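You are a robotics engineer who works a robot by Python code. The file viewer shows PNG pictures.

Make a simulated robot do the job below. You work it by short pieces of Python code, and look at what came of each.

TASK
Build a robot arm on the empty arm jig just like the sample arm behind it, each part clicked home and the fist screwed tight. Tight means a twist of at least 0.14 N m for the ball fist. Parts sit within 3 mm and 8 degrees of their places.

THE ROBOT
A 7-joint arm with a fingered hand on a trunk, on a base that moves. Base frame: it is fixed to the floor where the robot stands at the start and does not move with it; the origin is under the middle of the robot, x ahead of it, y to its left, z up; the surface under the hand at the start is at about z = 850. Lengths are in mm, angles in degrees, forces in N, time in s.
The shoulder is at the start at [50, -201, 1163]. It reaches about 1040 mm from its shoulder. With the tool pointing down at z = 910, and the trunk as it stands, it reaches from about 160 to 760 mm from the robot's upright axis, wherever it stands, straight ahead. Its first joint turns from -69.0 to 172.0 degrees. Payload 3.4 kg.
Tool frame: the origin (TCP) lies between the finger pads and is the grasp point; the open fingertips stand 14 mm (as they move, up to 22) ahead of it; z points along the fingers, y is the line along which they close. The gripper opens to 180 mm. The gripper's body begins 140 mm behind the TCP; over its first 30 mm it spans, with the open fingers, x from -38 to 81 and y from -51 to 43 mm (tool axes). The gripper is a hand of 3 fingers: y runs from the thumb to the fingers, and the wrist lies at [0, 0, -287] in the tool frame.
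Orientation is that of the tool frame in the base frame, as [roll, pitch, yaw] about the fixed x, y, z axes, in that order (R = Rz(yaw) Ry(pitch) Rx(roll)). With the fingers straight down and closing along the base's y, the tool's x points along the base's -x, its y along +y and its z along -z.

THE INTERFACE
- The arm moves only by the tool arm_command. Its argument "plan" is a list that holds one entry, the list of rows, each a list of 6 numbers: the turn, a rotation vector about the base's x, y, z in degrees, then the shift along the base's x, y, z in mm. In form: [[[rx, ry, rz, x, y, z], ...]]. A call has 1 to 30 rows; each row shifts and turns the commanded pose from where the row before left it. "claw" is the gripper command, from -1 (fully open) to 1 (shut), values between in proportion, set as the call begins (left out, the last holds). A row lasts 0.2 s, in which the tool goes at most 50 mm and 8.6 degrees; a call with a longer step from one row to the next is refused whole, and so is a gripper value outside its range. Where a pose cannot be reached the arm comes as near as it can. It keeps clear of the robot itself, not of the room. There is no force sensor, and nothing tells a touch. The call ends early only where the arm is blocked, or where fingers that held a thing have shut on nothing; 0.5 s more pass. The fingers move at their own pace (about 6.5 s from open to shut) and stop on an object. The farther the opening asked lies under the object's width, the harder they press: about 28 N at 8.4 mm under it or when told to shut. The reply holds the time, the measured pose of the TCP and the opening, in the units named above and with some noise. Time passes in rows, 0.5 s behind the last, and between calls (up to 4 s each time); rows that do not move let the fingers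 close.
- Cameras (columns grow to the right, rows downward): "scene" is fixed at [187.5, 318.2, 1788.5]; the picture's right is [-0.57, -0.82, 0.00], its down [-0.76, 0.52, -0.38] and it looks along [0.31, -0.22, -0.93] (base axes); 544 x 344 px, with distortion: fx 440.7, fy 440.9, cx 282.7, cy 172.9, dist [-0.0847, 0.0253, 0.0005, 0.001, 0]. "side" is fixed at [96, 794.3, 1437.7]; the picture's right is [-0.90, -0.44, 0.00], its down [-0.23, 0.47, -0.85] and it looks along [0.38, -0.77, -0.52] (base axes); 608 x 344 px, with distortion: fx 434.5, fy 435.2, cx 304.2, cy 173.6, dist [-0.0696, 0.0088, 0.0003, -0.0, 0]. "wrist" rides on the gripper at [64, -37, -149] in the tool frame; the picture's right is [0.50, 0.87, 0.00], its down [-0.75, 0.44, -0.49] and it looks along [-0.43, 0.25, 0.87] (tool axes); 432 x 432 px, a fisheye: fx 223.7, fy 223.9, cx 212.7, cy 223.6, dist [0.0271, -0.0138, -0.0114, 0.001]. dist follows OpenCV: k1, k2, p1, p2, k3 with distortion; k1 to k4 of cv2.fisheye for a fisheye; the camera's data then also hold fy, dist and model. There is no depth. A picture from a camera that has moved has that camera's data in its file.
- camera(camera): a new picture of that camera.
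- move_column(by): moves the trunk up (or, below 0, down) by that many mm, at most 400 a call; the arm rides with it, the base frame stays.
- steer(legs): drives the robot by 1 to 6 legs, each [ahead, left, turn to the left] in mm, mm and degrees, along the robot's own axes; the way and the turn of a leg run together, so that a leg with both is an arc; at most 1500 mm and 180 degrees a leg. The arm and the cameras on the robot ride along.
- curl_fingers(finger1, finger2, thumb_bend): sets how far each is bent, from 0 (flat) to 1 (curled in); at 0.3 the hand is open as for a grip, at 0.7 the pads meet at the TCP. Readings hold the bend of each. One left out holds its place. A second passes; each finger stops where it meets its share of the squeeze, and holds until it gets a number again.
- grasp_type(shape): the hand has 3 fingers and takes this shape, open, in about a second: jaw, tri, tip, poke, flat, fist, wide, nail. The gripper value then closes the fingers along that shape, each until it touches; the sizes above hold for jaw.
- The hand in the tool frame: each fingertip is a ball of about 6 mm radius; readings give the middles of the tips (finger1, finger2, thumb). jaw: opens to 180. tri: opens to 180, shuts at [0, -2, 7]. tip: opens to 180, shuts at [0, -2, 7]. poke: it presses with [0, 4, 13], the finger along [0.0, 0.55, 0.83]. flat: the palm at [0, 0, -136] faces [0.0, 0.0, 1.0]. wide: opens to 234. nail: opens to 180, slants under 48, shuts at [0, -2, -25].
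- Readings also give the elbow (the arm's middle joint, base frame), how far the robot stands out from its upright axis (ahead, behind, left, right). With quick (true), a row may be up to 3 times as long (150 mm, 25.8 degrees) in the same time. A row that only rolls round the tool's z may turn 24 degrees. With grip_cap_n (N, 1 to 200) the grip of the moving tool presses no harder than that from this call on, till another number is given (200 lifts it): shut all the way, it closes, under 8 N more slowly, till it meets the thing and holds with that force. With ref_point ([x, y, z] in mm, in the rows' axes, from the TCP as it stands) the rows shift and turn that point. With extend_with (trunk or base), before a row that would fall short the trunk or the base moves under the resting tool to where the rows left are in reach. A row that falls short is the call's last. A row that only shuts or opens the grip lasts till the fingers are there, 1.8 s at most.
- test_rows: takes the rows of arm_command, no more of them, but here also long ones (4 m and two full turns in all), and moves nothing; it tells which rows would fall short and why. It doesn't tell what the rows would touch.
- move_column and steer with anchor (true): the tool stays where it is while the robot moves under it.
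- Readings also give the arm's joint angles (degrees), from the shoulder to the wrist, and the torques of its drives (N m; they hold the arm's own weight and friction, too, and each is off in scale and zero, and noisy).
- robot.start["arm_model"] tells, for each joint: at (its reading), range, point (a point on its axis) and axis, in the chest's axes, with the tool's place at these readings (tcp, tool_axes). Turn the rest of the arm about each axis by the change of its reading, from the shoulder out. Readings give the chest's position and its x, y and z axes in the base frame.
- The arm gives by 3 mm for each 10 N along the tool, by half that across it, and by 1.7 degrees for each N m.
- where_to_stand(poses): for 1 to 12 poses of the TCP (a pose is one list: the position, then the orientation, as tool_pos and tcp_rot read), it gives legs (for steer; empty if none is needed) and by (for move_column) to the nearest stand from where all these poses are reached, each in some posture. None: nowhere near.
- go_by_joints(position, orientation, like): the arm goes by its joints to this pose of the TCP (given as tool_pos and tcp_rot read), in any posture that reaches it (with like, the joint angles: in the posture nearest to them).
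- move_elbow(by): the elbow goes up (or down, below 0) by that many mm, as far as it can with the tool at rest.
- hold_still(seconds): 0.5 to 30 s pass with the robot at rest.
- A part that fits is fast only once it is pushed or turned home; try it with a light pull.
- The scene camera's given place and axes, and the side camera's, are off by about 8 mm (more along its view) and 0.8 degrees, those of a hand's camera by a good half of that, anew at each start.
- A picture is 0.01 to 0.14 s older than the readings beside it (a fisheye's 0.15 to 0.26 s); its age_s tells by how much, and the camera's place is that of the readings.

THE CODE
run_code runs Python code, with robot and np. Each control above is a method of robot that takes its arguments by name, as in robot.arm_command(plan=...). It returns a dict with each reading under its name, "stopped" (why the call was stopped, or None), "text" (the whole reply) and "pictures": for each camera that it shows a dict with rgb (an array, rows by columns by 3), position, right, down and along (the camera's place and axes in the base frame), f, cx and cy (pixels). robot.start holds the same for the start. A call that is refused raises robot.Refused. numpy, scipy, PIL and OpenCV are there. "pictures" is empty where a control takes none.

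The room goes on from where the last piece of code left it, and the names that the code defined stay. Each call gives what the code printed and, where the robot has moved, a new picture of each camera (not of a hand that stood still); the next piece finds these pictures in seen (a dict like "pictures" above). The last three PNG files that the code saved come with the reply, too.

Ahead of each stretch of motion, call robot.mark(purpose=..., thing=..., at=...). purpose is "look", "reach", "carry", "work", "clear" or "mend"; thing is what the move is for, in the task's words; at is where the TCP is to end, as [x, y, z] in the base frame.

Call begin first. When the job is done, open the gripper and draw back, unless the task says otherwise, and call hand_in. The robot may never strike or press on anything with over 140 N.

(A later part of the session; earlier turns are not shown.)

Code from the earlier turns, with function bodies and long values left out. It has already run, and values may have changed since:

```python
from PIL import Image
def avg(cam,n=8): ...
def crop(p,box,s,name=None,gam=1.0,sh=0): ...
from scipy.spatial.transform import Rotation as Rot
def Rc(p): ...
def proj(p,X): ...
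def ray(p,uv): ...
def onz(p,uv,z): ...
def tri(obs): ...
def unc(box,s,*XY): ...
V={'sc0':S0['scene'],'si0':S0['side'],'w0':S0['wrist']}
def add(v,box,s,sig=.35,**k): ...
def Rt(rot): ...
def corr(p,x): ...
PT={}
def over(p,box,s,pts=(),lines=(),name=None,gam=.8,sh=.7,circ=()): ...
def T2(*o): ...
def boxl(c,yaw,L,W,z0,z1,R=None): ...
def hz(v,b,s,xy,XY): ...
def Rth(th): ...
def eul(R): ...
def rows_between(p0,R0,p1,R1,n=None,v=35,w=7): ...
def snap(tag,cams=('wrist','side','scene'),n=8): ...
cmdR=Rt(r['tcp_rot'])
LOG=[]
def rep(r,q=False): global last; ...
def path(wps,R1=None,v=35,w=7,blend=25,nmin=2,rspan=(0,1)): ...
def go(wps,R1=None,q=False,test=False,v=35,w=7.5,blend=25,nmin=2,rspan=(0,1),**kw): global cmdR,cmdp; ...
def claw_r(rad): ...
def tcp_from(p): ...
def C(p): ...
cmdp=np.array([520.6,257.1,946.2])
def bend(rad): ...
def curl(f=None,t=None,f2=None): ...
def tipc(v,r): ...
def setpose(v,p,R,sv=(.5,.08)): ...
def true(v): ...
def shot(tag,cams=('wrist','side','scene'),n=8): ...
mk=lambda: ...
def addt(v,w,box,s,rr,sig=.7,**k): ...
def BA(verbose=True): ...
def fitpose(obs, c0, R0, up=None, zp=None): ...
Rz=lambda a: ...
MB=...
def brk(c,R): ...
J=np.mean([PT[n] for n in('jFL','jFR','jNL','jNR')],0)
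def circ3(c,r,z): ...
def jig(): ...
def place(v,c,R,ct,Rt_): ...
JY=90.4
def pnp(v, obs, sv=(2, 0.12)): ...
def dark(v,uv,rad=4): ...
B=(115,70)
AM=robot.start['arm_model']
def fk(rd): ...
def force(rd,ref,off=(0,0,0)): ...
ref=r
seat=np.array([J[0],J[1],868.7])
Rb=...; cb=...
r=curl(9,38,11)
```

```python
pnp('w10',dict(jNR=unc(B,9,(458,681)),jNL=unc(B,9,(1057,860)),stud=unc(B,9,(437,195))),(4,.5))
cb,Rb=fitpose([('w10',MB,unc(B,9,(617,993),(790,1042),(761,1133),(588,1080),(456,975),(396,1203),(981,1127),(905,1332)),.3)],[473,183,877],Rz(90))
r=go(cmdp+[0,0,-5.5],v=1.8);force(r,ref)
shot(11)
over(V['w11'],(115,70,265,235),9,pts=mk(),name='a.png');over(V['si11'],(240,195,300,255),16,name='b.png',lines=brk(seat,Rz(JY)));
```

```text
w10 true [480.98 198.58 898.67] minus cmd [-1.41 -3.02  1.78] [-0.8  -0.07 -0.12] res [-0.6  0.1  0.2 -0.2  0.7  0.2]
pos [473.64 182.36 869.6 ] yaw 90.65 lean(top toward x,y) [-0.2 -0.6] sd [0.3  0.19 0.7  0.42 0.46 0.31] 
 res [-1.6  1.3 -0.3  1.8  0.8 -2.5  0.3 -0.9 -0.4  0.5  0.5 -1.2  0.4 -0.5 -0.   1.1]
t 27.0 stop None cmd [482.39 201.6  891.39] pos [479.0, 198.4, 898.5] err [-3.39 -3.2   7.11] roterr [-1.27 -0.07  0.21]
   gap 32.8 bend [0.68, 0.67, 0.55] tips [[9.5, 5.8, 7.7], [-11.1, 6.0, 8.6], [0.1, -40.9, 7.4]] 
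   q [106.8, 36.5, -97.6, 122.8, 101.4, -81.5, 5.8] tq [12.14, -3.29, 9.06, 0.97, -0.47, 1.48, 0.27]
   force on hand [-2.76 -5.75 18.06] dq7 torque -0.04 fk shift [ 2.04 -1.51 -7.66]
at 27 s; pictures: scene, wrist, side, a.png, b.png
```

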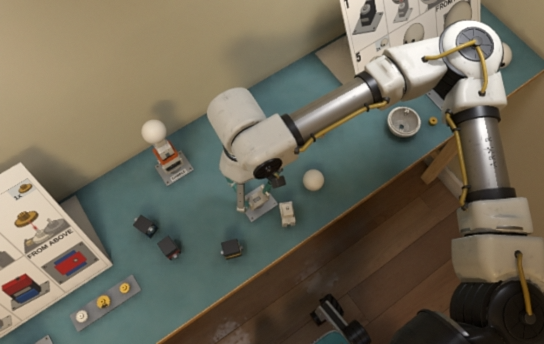

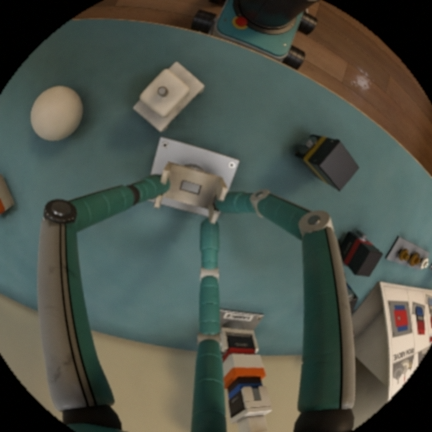

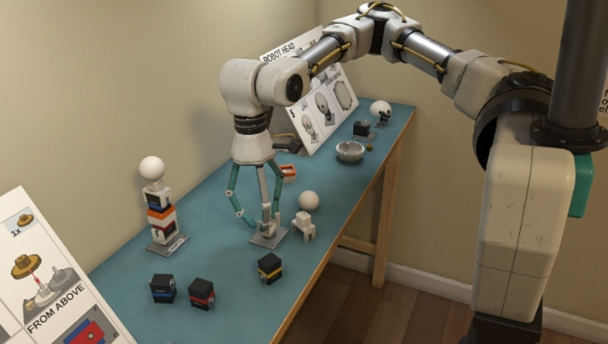

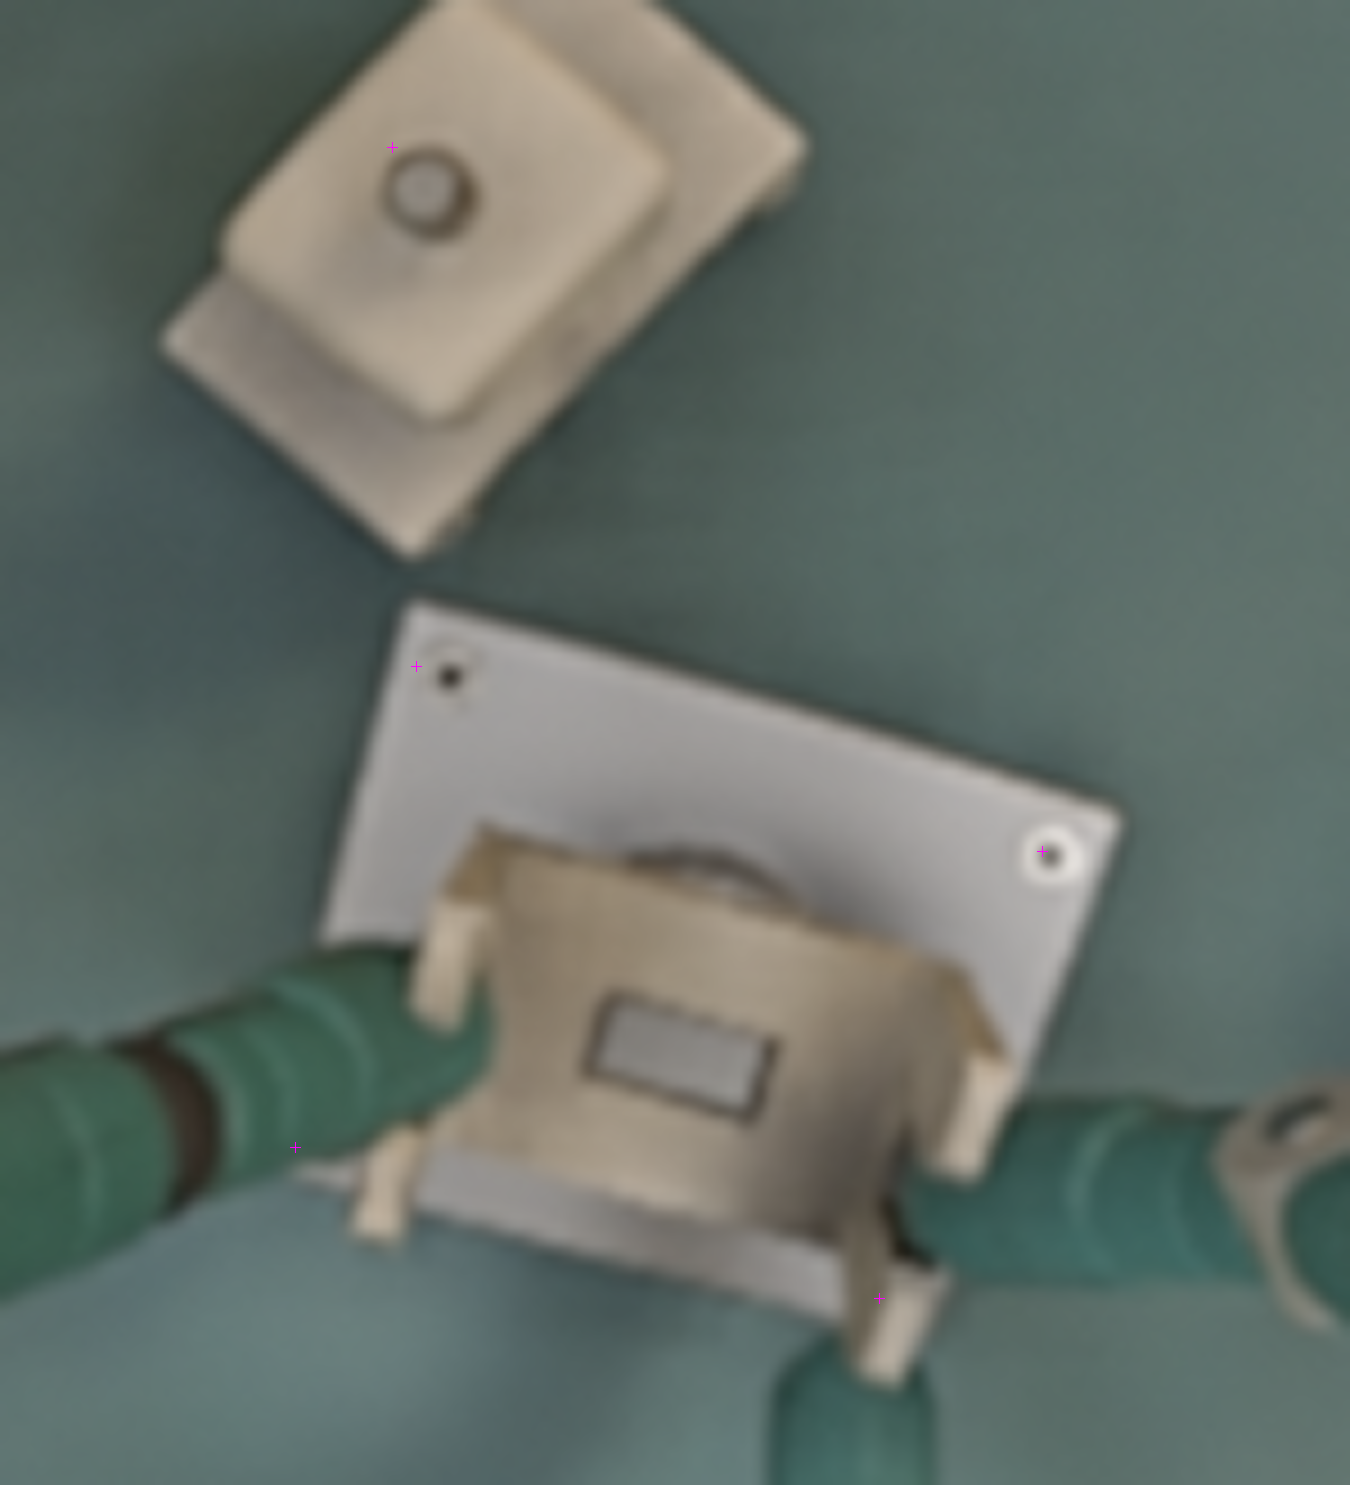

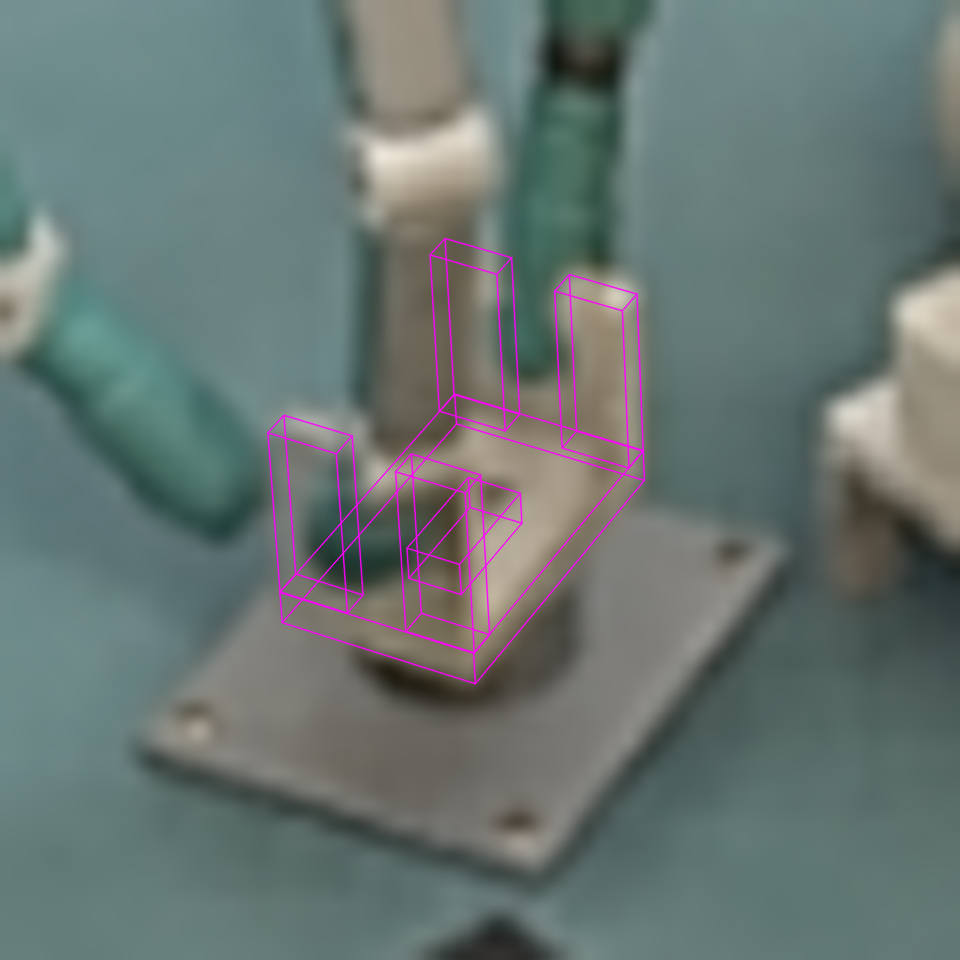

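```python
robot.mark(purpose='work',thing='light pull on the bracket',at=[482,199.5,902])
r=go([482,199.5,902.3],v=3);force(r,ref)
shot(12)
over(V['w12'],(115,70,265,235),9,pts=mk(),name='a.png');over(V['si12'],(240,195,300,255),16,name='b.png',lines=brk(seat,Rz(JY)));
```

```text
t 28.3 stop None cmd [482.  199.5 902.3] pos [478.5, 199.2, 900.0] err [-3.5 -0.3 -2.3] roterr [-0.41  0.17  0.14]
   gap 33.0 bend [0.68, 0.67, 0.56] tips [[9.3, 6.7, 8.3], [-11.1, 6.0, 8.6], [-0.4, -40.2, 7.9]] 
   q [106.9, 37.3, -97.1, 123.5, 101.7, -81.2, 5.6] tq [18.9, -1.81, 14.89, 1.35, -0.52, 0.52, 0.33]
   force on hand [ 0.41 -1.77 -0.66] dq7 torque 0.02 fk shift [-0.98 -1.89 -5.05]
at 28 s; pictures: scene, wrist, side, a.png, b.png
```

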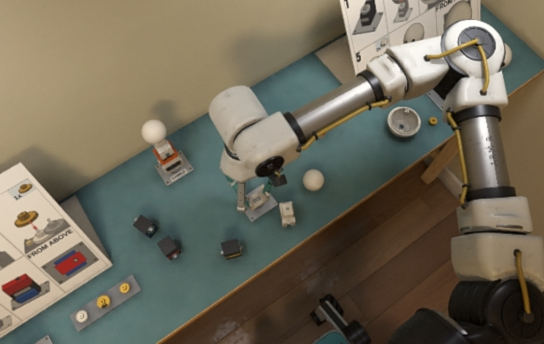

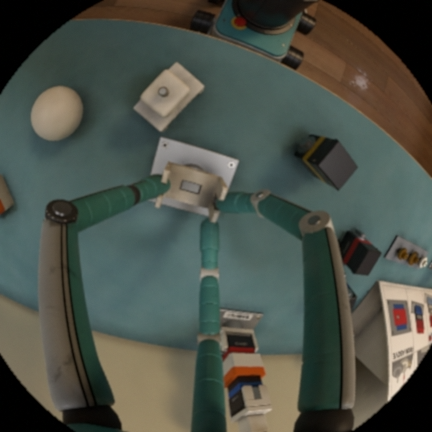

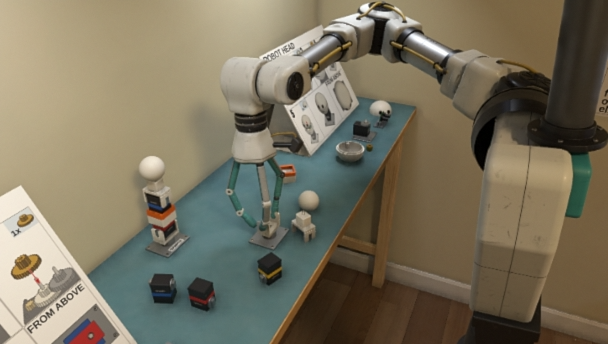

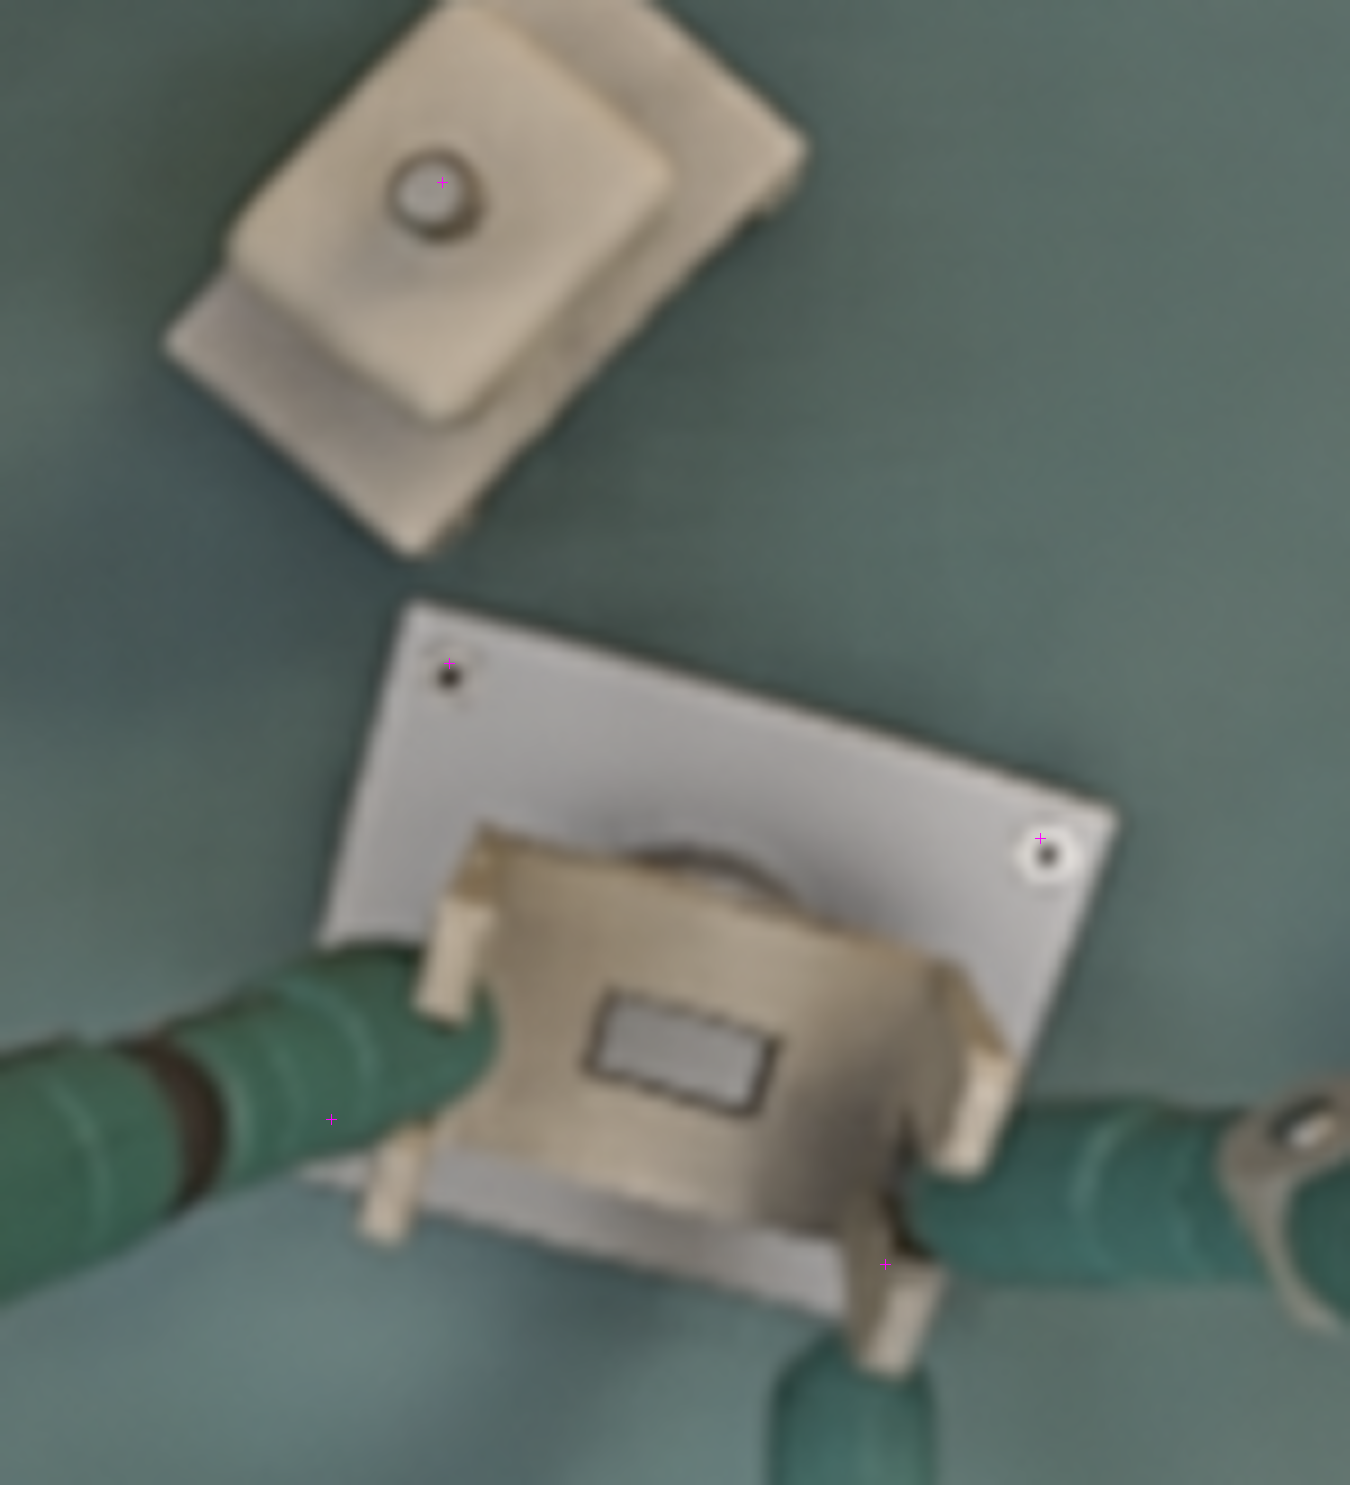

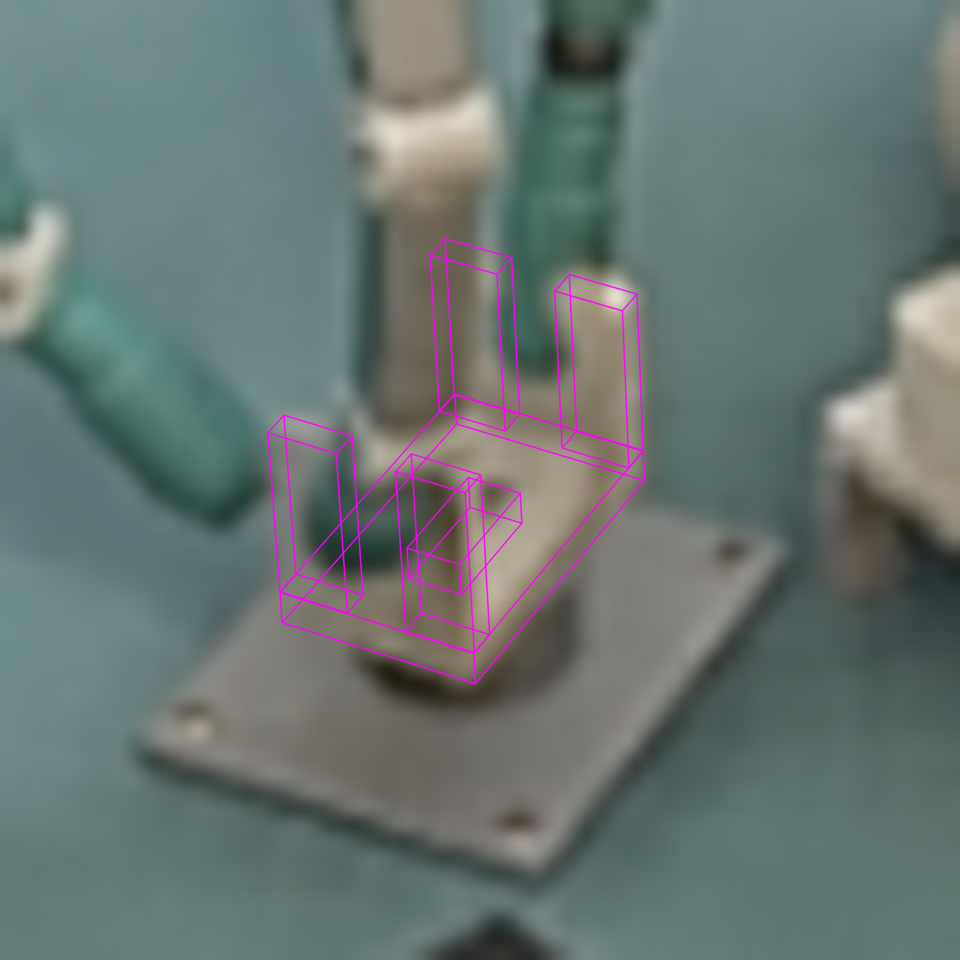

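```python
r=go(cmdp+[0,0,2.5],v=3);force(r,ref)
shot(13)
def pair(vs,box,s,name,lines=(),gam=.8): Image.fromarray(np.hstack([over(V[v],box,s,lines=lines,gam=gam) for v in vs])).save(name)
pair(['w12','w13'],(145,130,245,230),8,'a.png');pair(['si11','si13'],(240,200,295,255),14,'b.png',brk(seat,Rz(JY)))
```

```text
t 29.0 stop None cmd [482.  199.5 904.8] pos [478.9, 197.4, 901.9] err [-3.1 -2.1 -2.9] roterr [ 0.16 -0.04  0.29]
   gap 33.2 bend [0.67, 0.67, 0.56] tips [[9.3, 6.7, 8.3], [-11.1, 6.0, 8.6], [-0.4, -40.2, 7.9]] 
   q [106.9, 37.8, -96.8, 123.8, 101.7, -80.9, 5.5] tq [21.46, -1.29, 16.36, 1.38, -0.48, 0.28, 0.44]
   force on hand [ 1.47 -0.52 -6.34] dq7 torque 0.13 fk shift [-1.02 -1.88 -3.22]
at 29 s; pictures: scene, wrist, side, a.png, b.png
```

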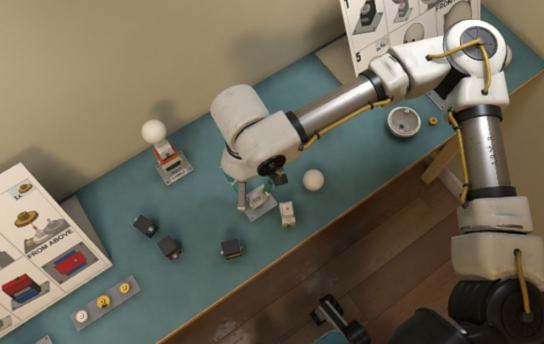

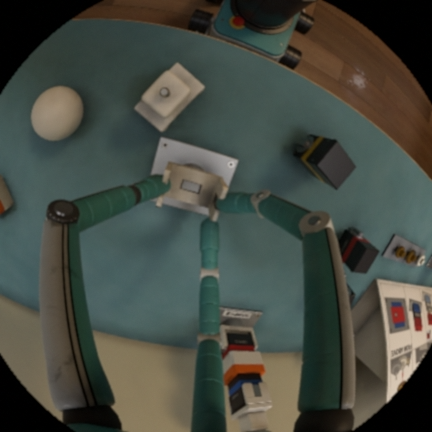

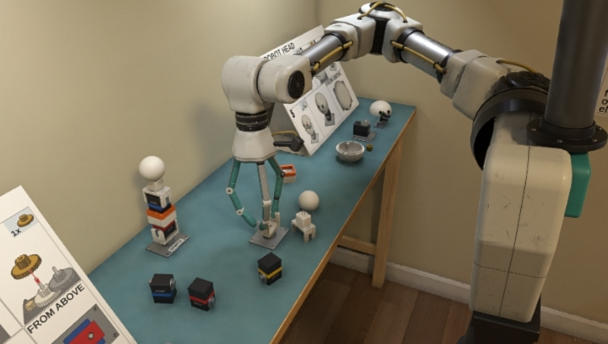

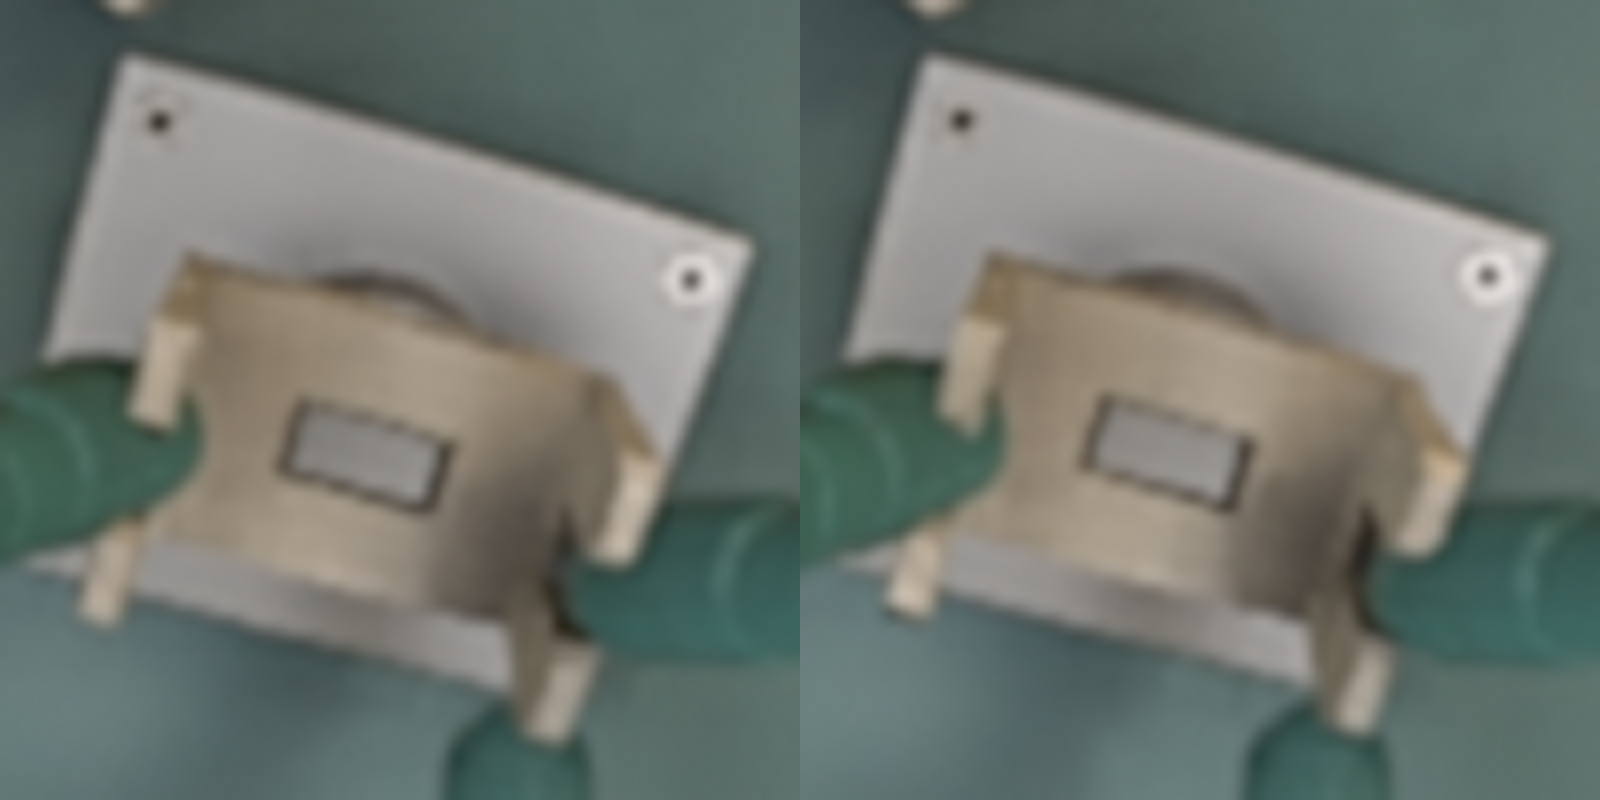

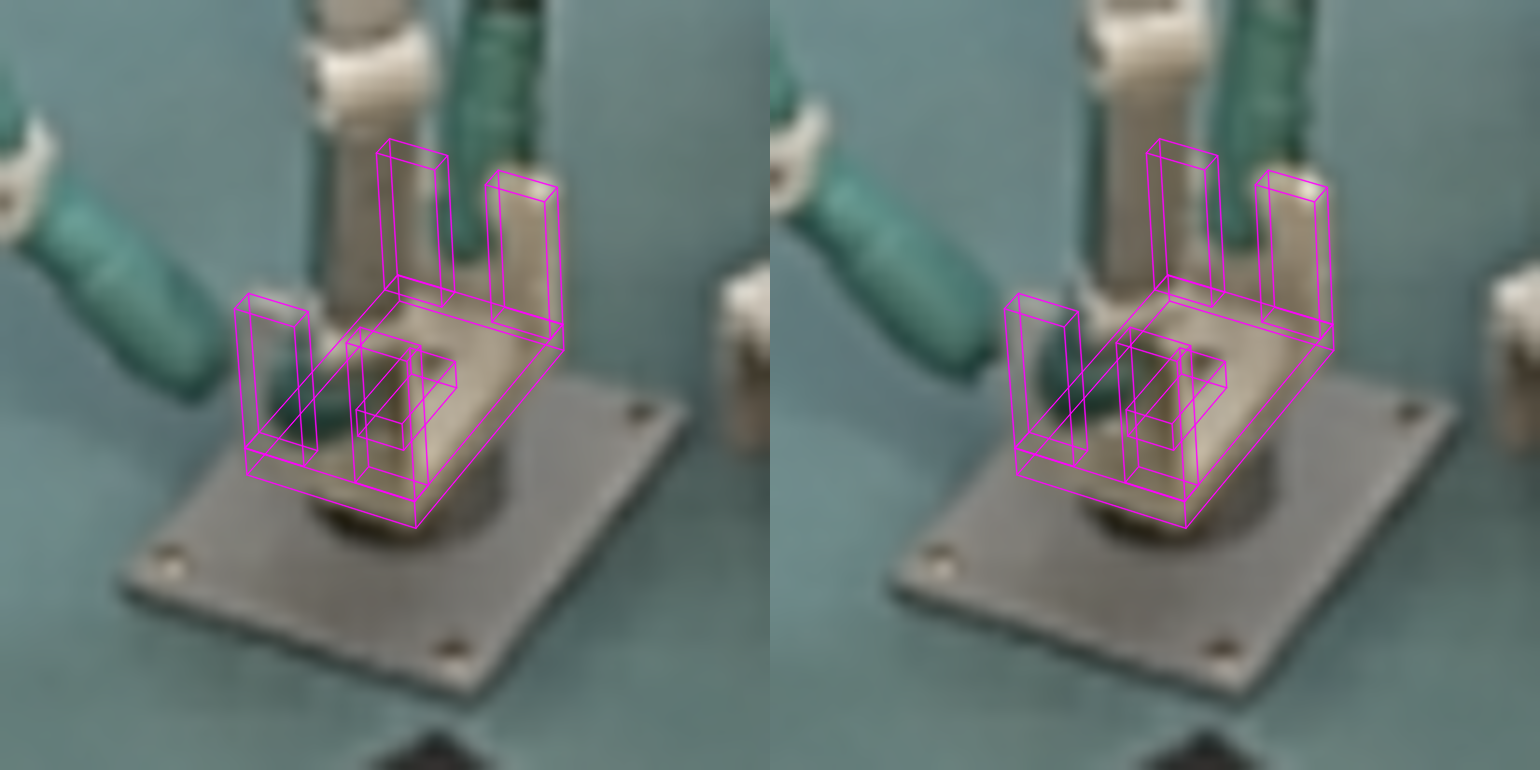

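```python
robot.mark(purpose='clear',thing='white bracket',at=[482,199.5,905])
r=curl(27,55);force(r,ref)
shot(14)
over(V['w14'],(115,70,265,235),9,pts=mk(),name='a.png');pair(['si11','si14'],(240,200,295,255),14,'b.png',brk(seat,Rz(JY)))
print('card',onz(C(V['sc0']),[112,265],852),tri([(C(V['sc0']),np.array([21,162])),(C(V['si0']),np.array([21,185])),(C(V['w1']),np.array([287,331]))]))
for k in 'rb':
    X=np.array([PT[k+n] for n in('FL','FR','NL','NR')]);d=X[0]+X[1]-X[2]-X[3];e=X[0]+X[2]-X[1]-X[3];print(k,X.mean(0),np.degrees(np.arctan2(d[1],d[0])),np.degrees(np.arctan2(e[1],e[0])),np.linalg.norm(d)/2,np.linalg.norm(e)/2,PT[k+'N'])
```

```text
t 30.1 stop None cmd [482.  199.5 904.8] pos [478.6, 197.9, 905.6] err [-3.4 -1.6  0.8] roterr [-0.12  0.12  0.21]
   gap 60.8 bend [0.6, 0.6, 0.48] tips [[25.3, 14.6, 6.9], [-24.5, 14.1, 7.8], [-0.1, -55.9, 7.1]] 
   q [107.1, 37.7, -96.7, 123.7, 102.1, -81.2, 5.5] tq [18.39, -1.97, 13.91, 0.65, -0.7, 0.11, 0.3]
   force on hand [-0.52 -0.5   1.29] dq7 torque -0.01 fk shift [-1.39 -2.32 -1.03]
card [[529.75 516.09 852.  ]] (array([ 675.77,  514.91, 1117.54]), [[-0.2, 1.0], [-0.1, -0.6], [-0.7, 0.1]])
r [487.16 393.95 894.87] 4.078091724054302 93.82093258376229 33.38177288225157 27.93707844638603 [466.7  391.86 868.42]
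b [556.09 413.25 896.01] 24.407299718285817 114.62704045629792 33.43221108352818 26.990465712592506 [537.51 405.07 891.32]
at 30 s; pictures: scene, wrist, side, a.png, b.png
```

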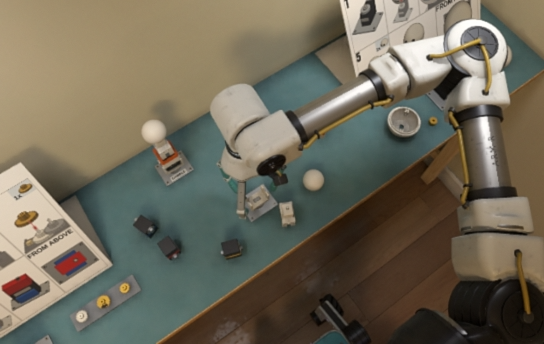

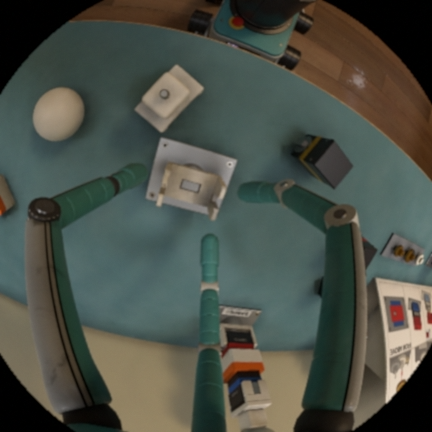

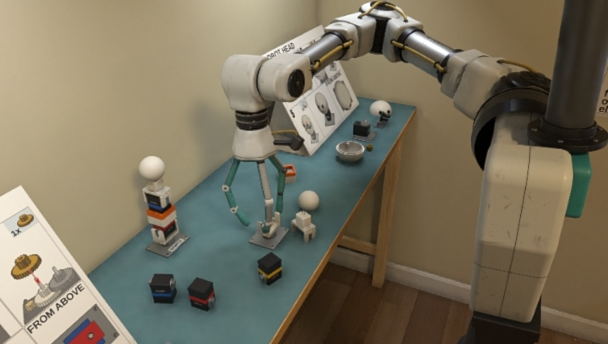

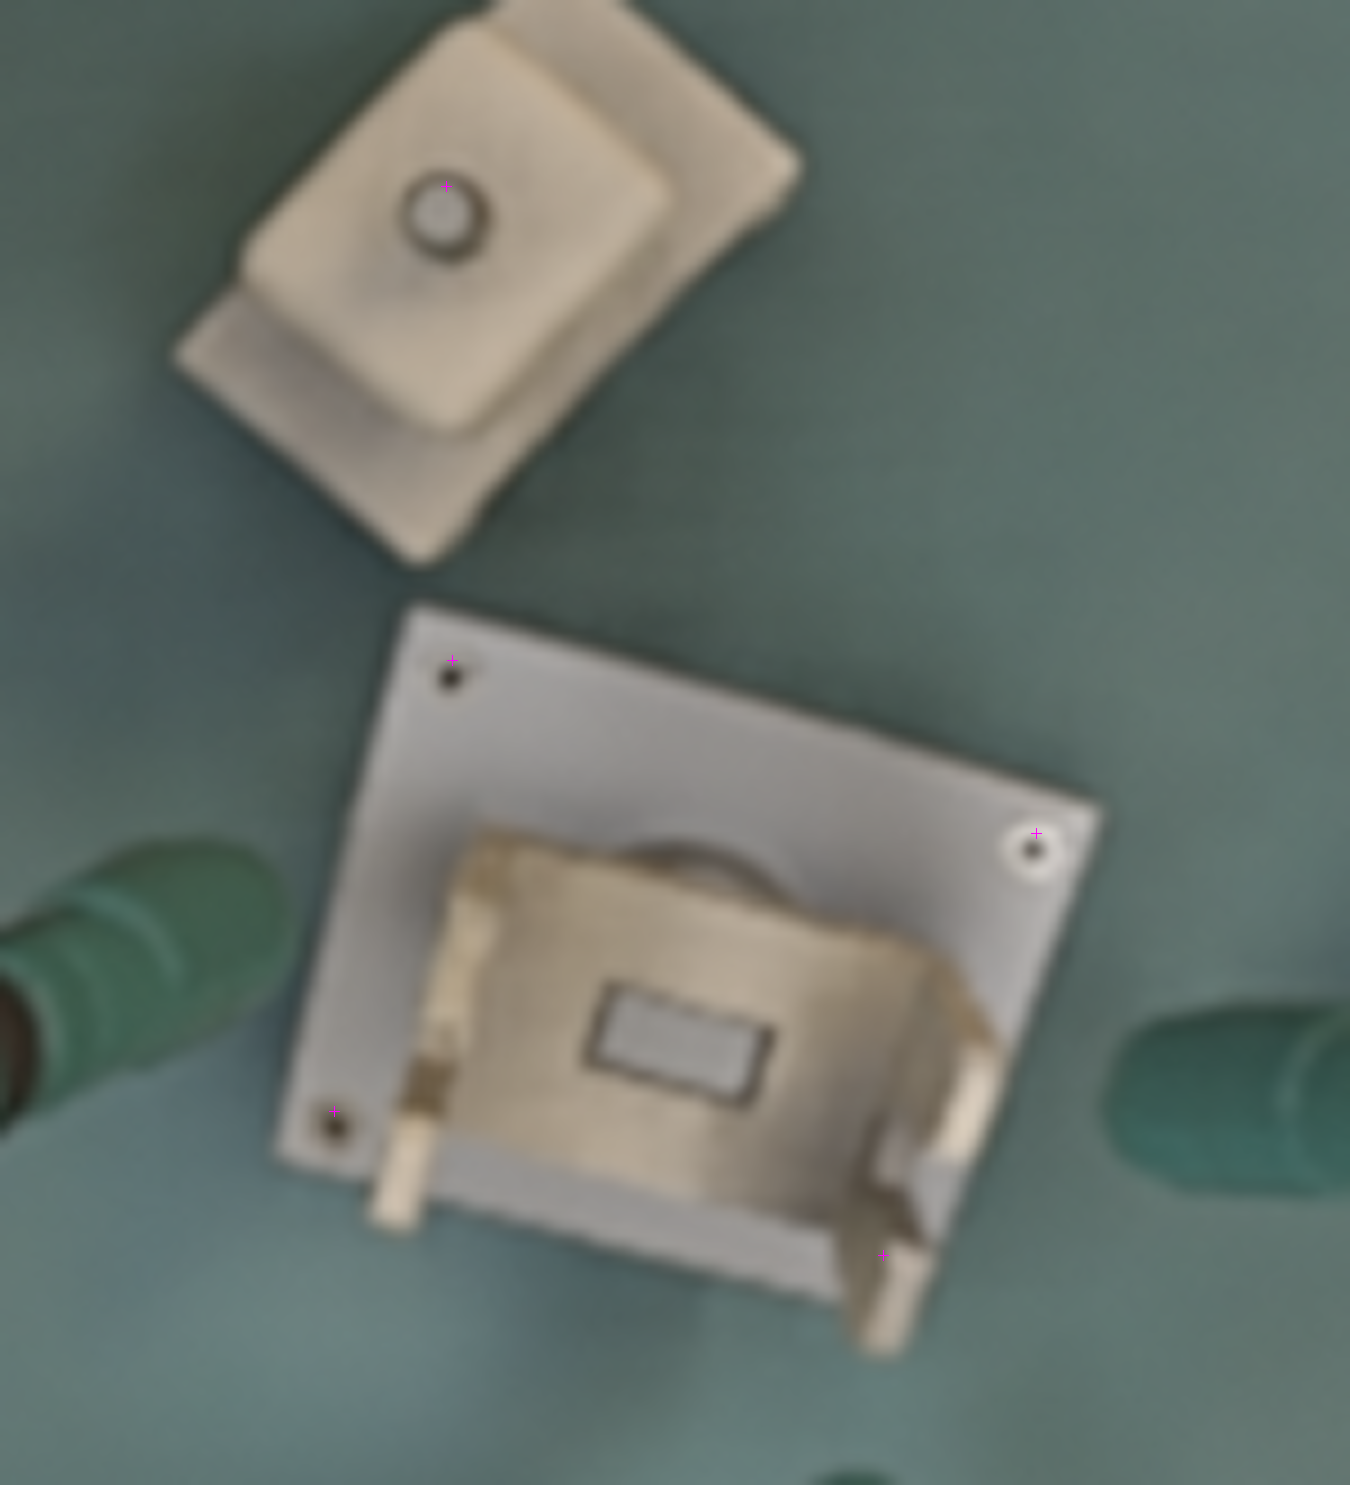

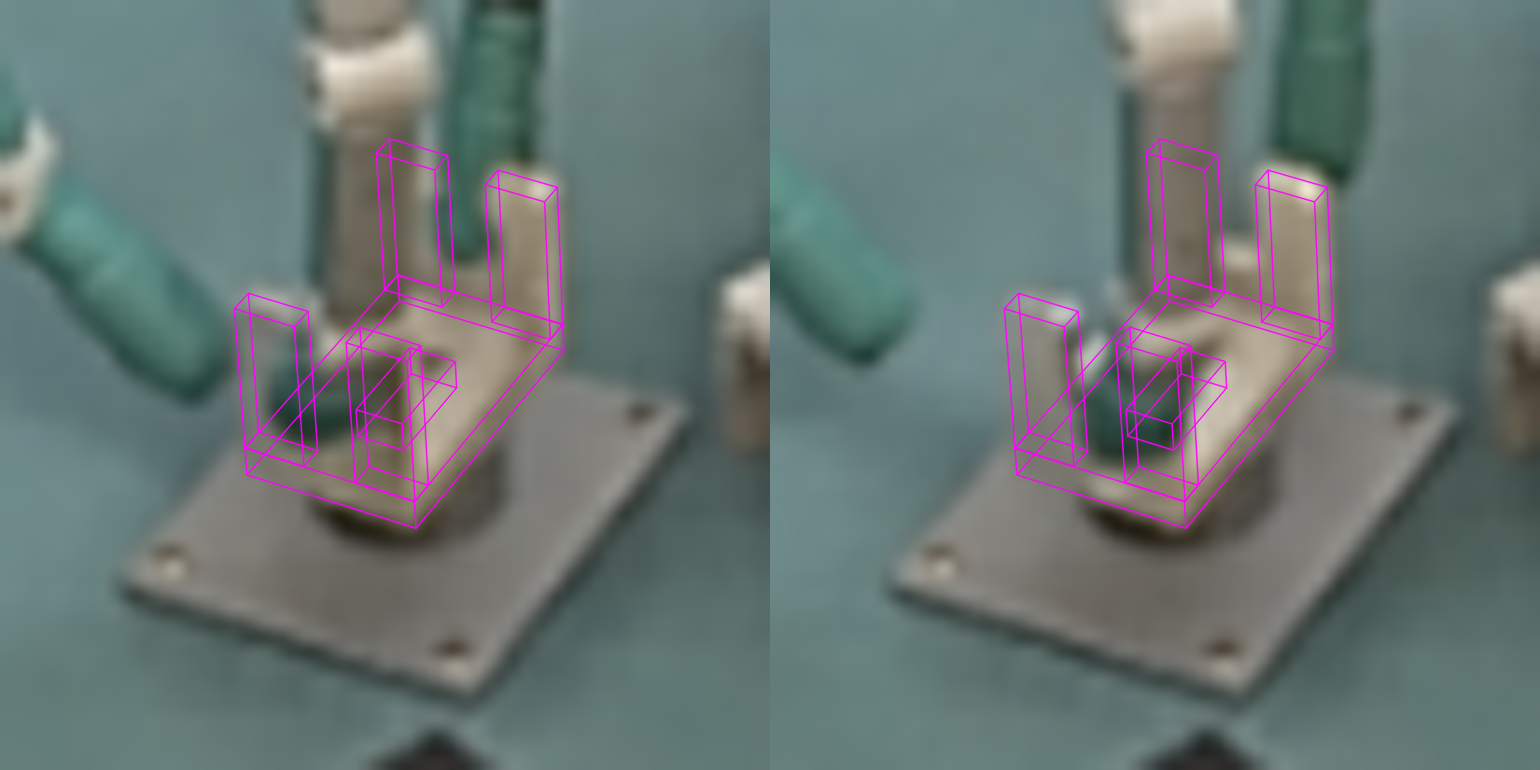

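```python
robot.mark(purpose='reach',thing='red servo',at=[487,409.7,891])
r=go([[482,199.5,945],[486.9,409.7,950],[486.9,409.7,919]],Rth(94),v=30,blend=22,rspan=(.1,.85))
shot(15)
over(V['w15'],(60,100,290,280),7,pts=mk(),name='a.png',circ=tipc('w15',r),gam=.65);over(V['si15'],(150,225,270,325),11,name='b.png',circ=tipc('w15',r));
```

```text
t 33.0 stop None cmd [486.9 409.7 919. ] pos [484.3, 409.2, 917.7] err [-2.6 -0.5 -1.3] roterr [-0.11  0.09  0.3 ]
   gap 60.3 bend [0.6, 0.6, 0.48] tips [[26.2, 14.5, 7.7], [-24.5, 14.1, 7.8], [-0.1, -55.9, 7.1]] 
   q [108.4, 4.1, -95.3, 102.6, 101.3, -83.3, 3.0] tq [20.07, 1.43, 14.05, 0.56, -0.83, 0.12, 0.35]
at 33 s; pictures: scene, wrist, side, a.png, b.png
```

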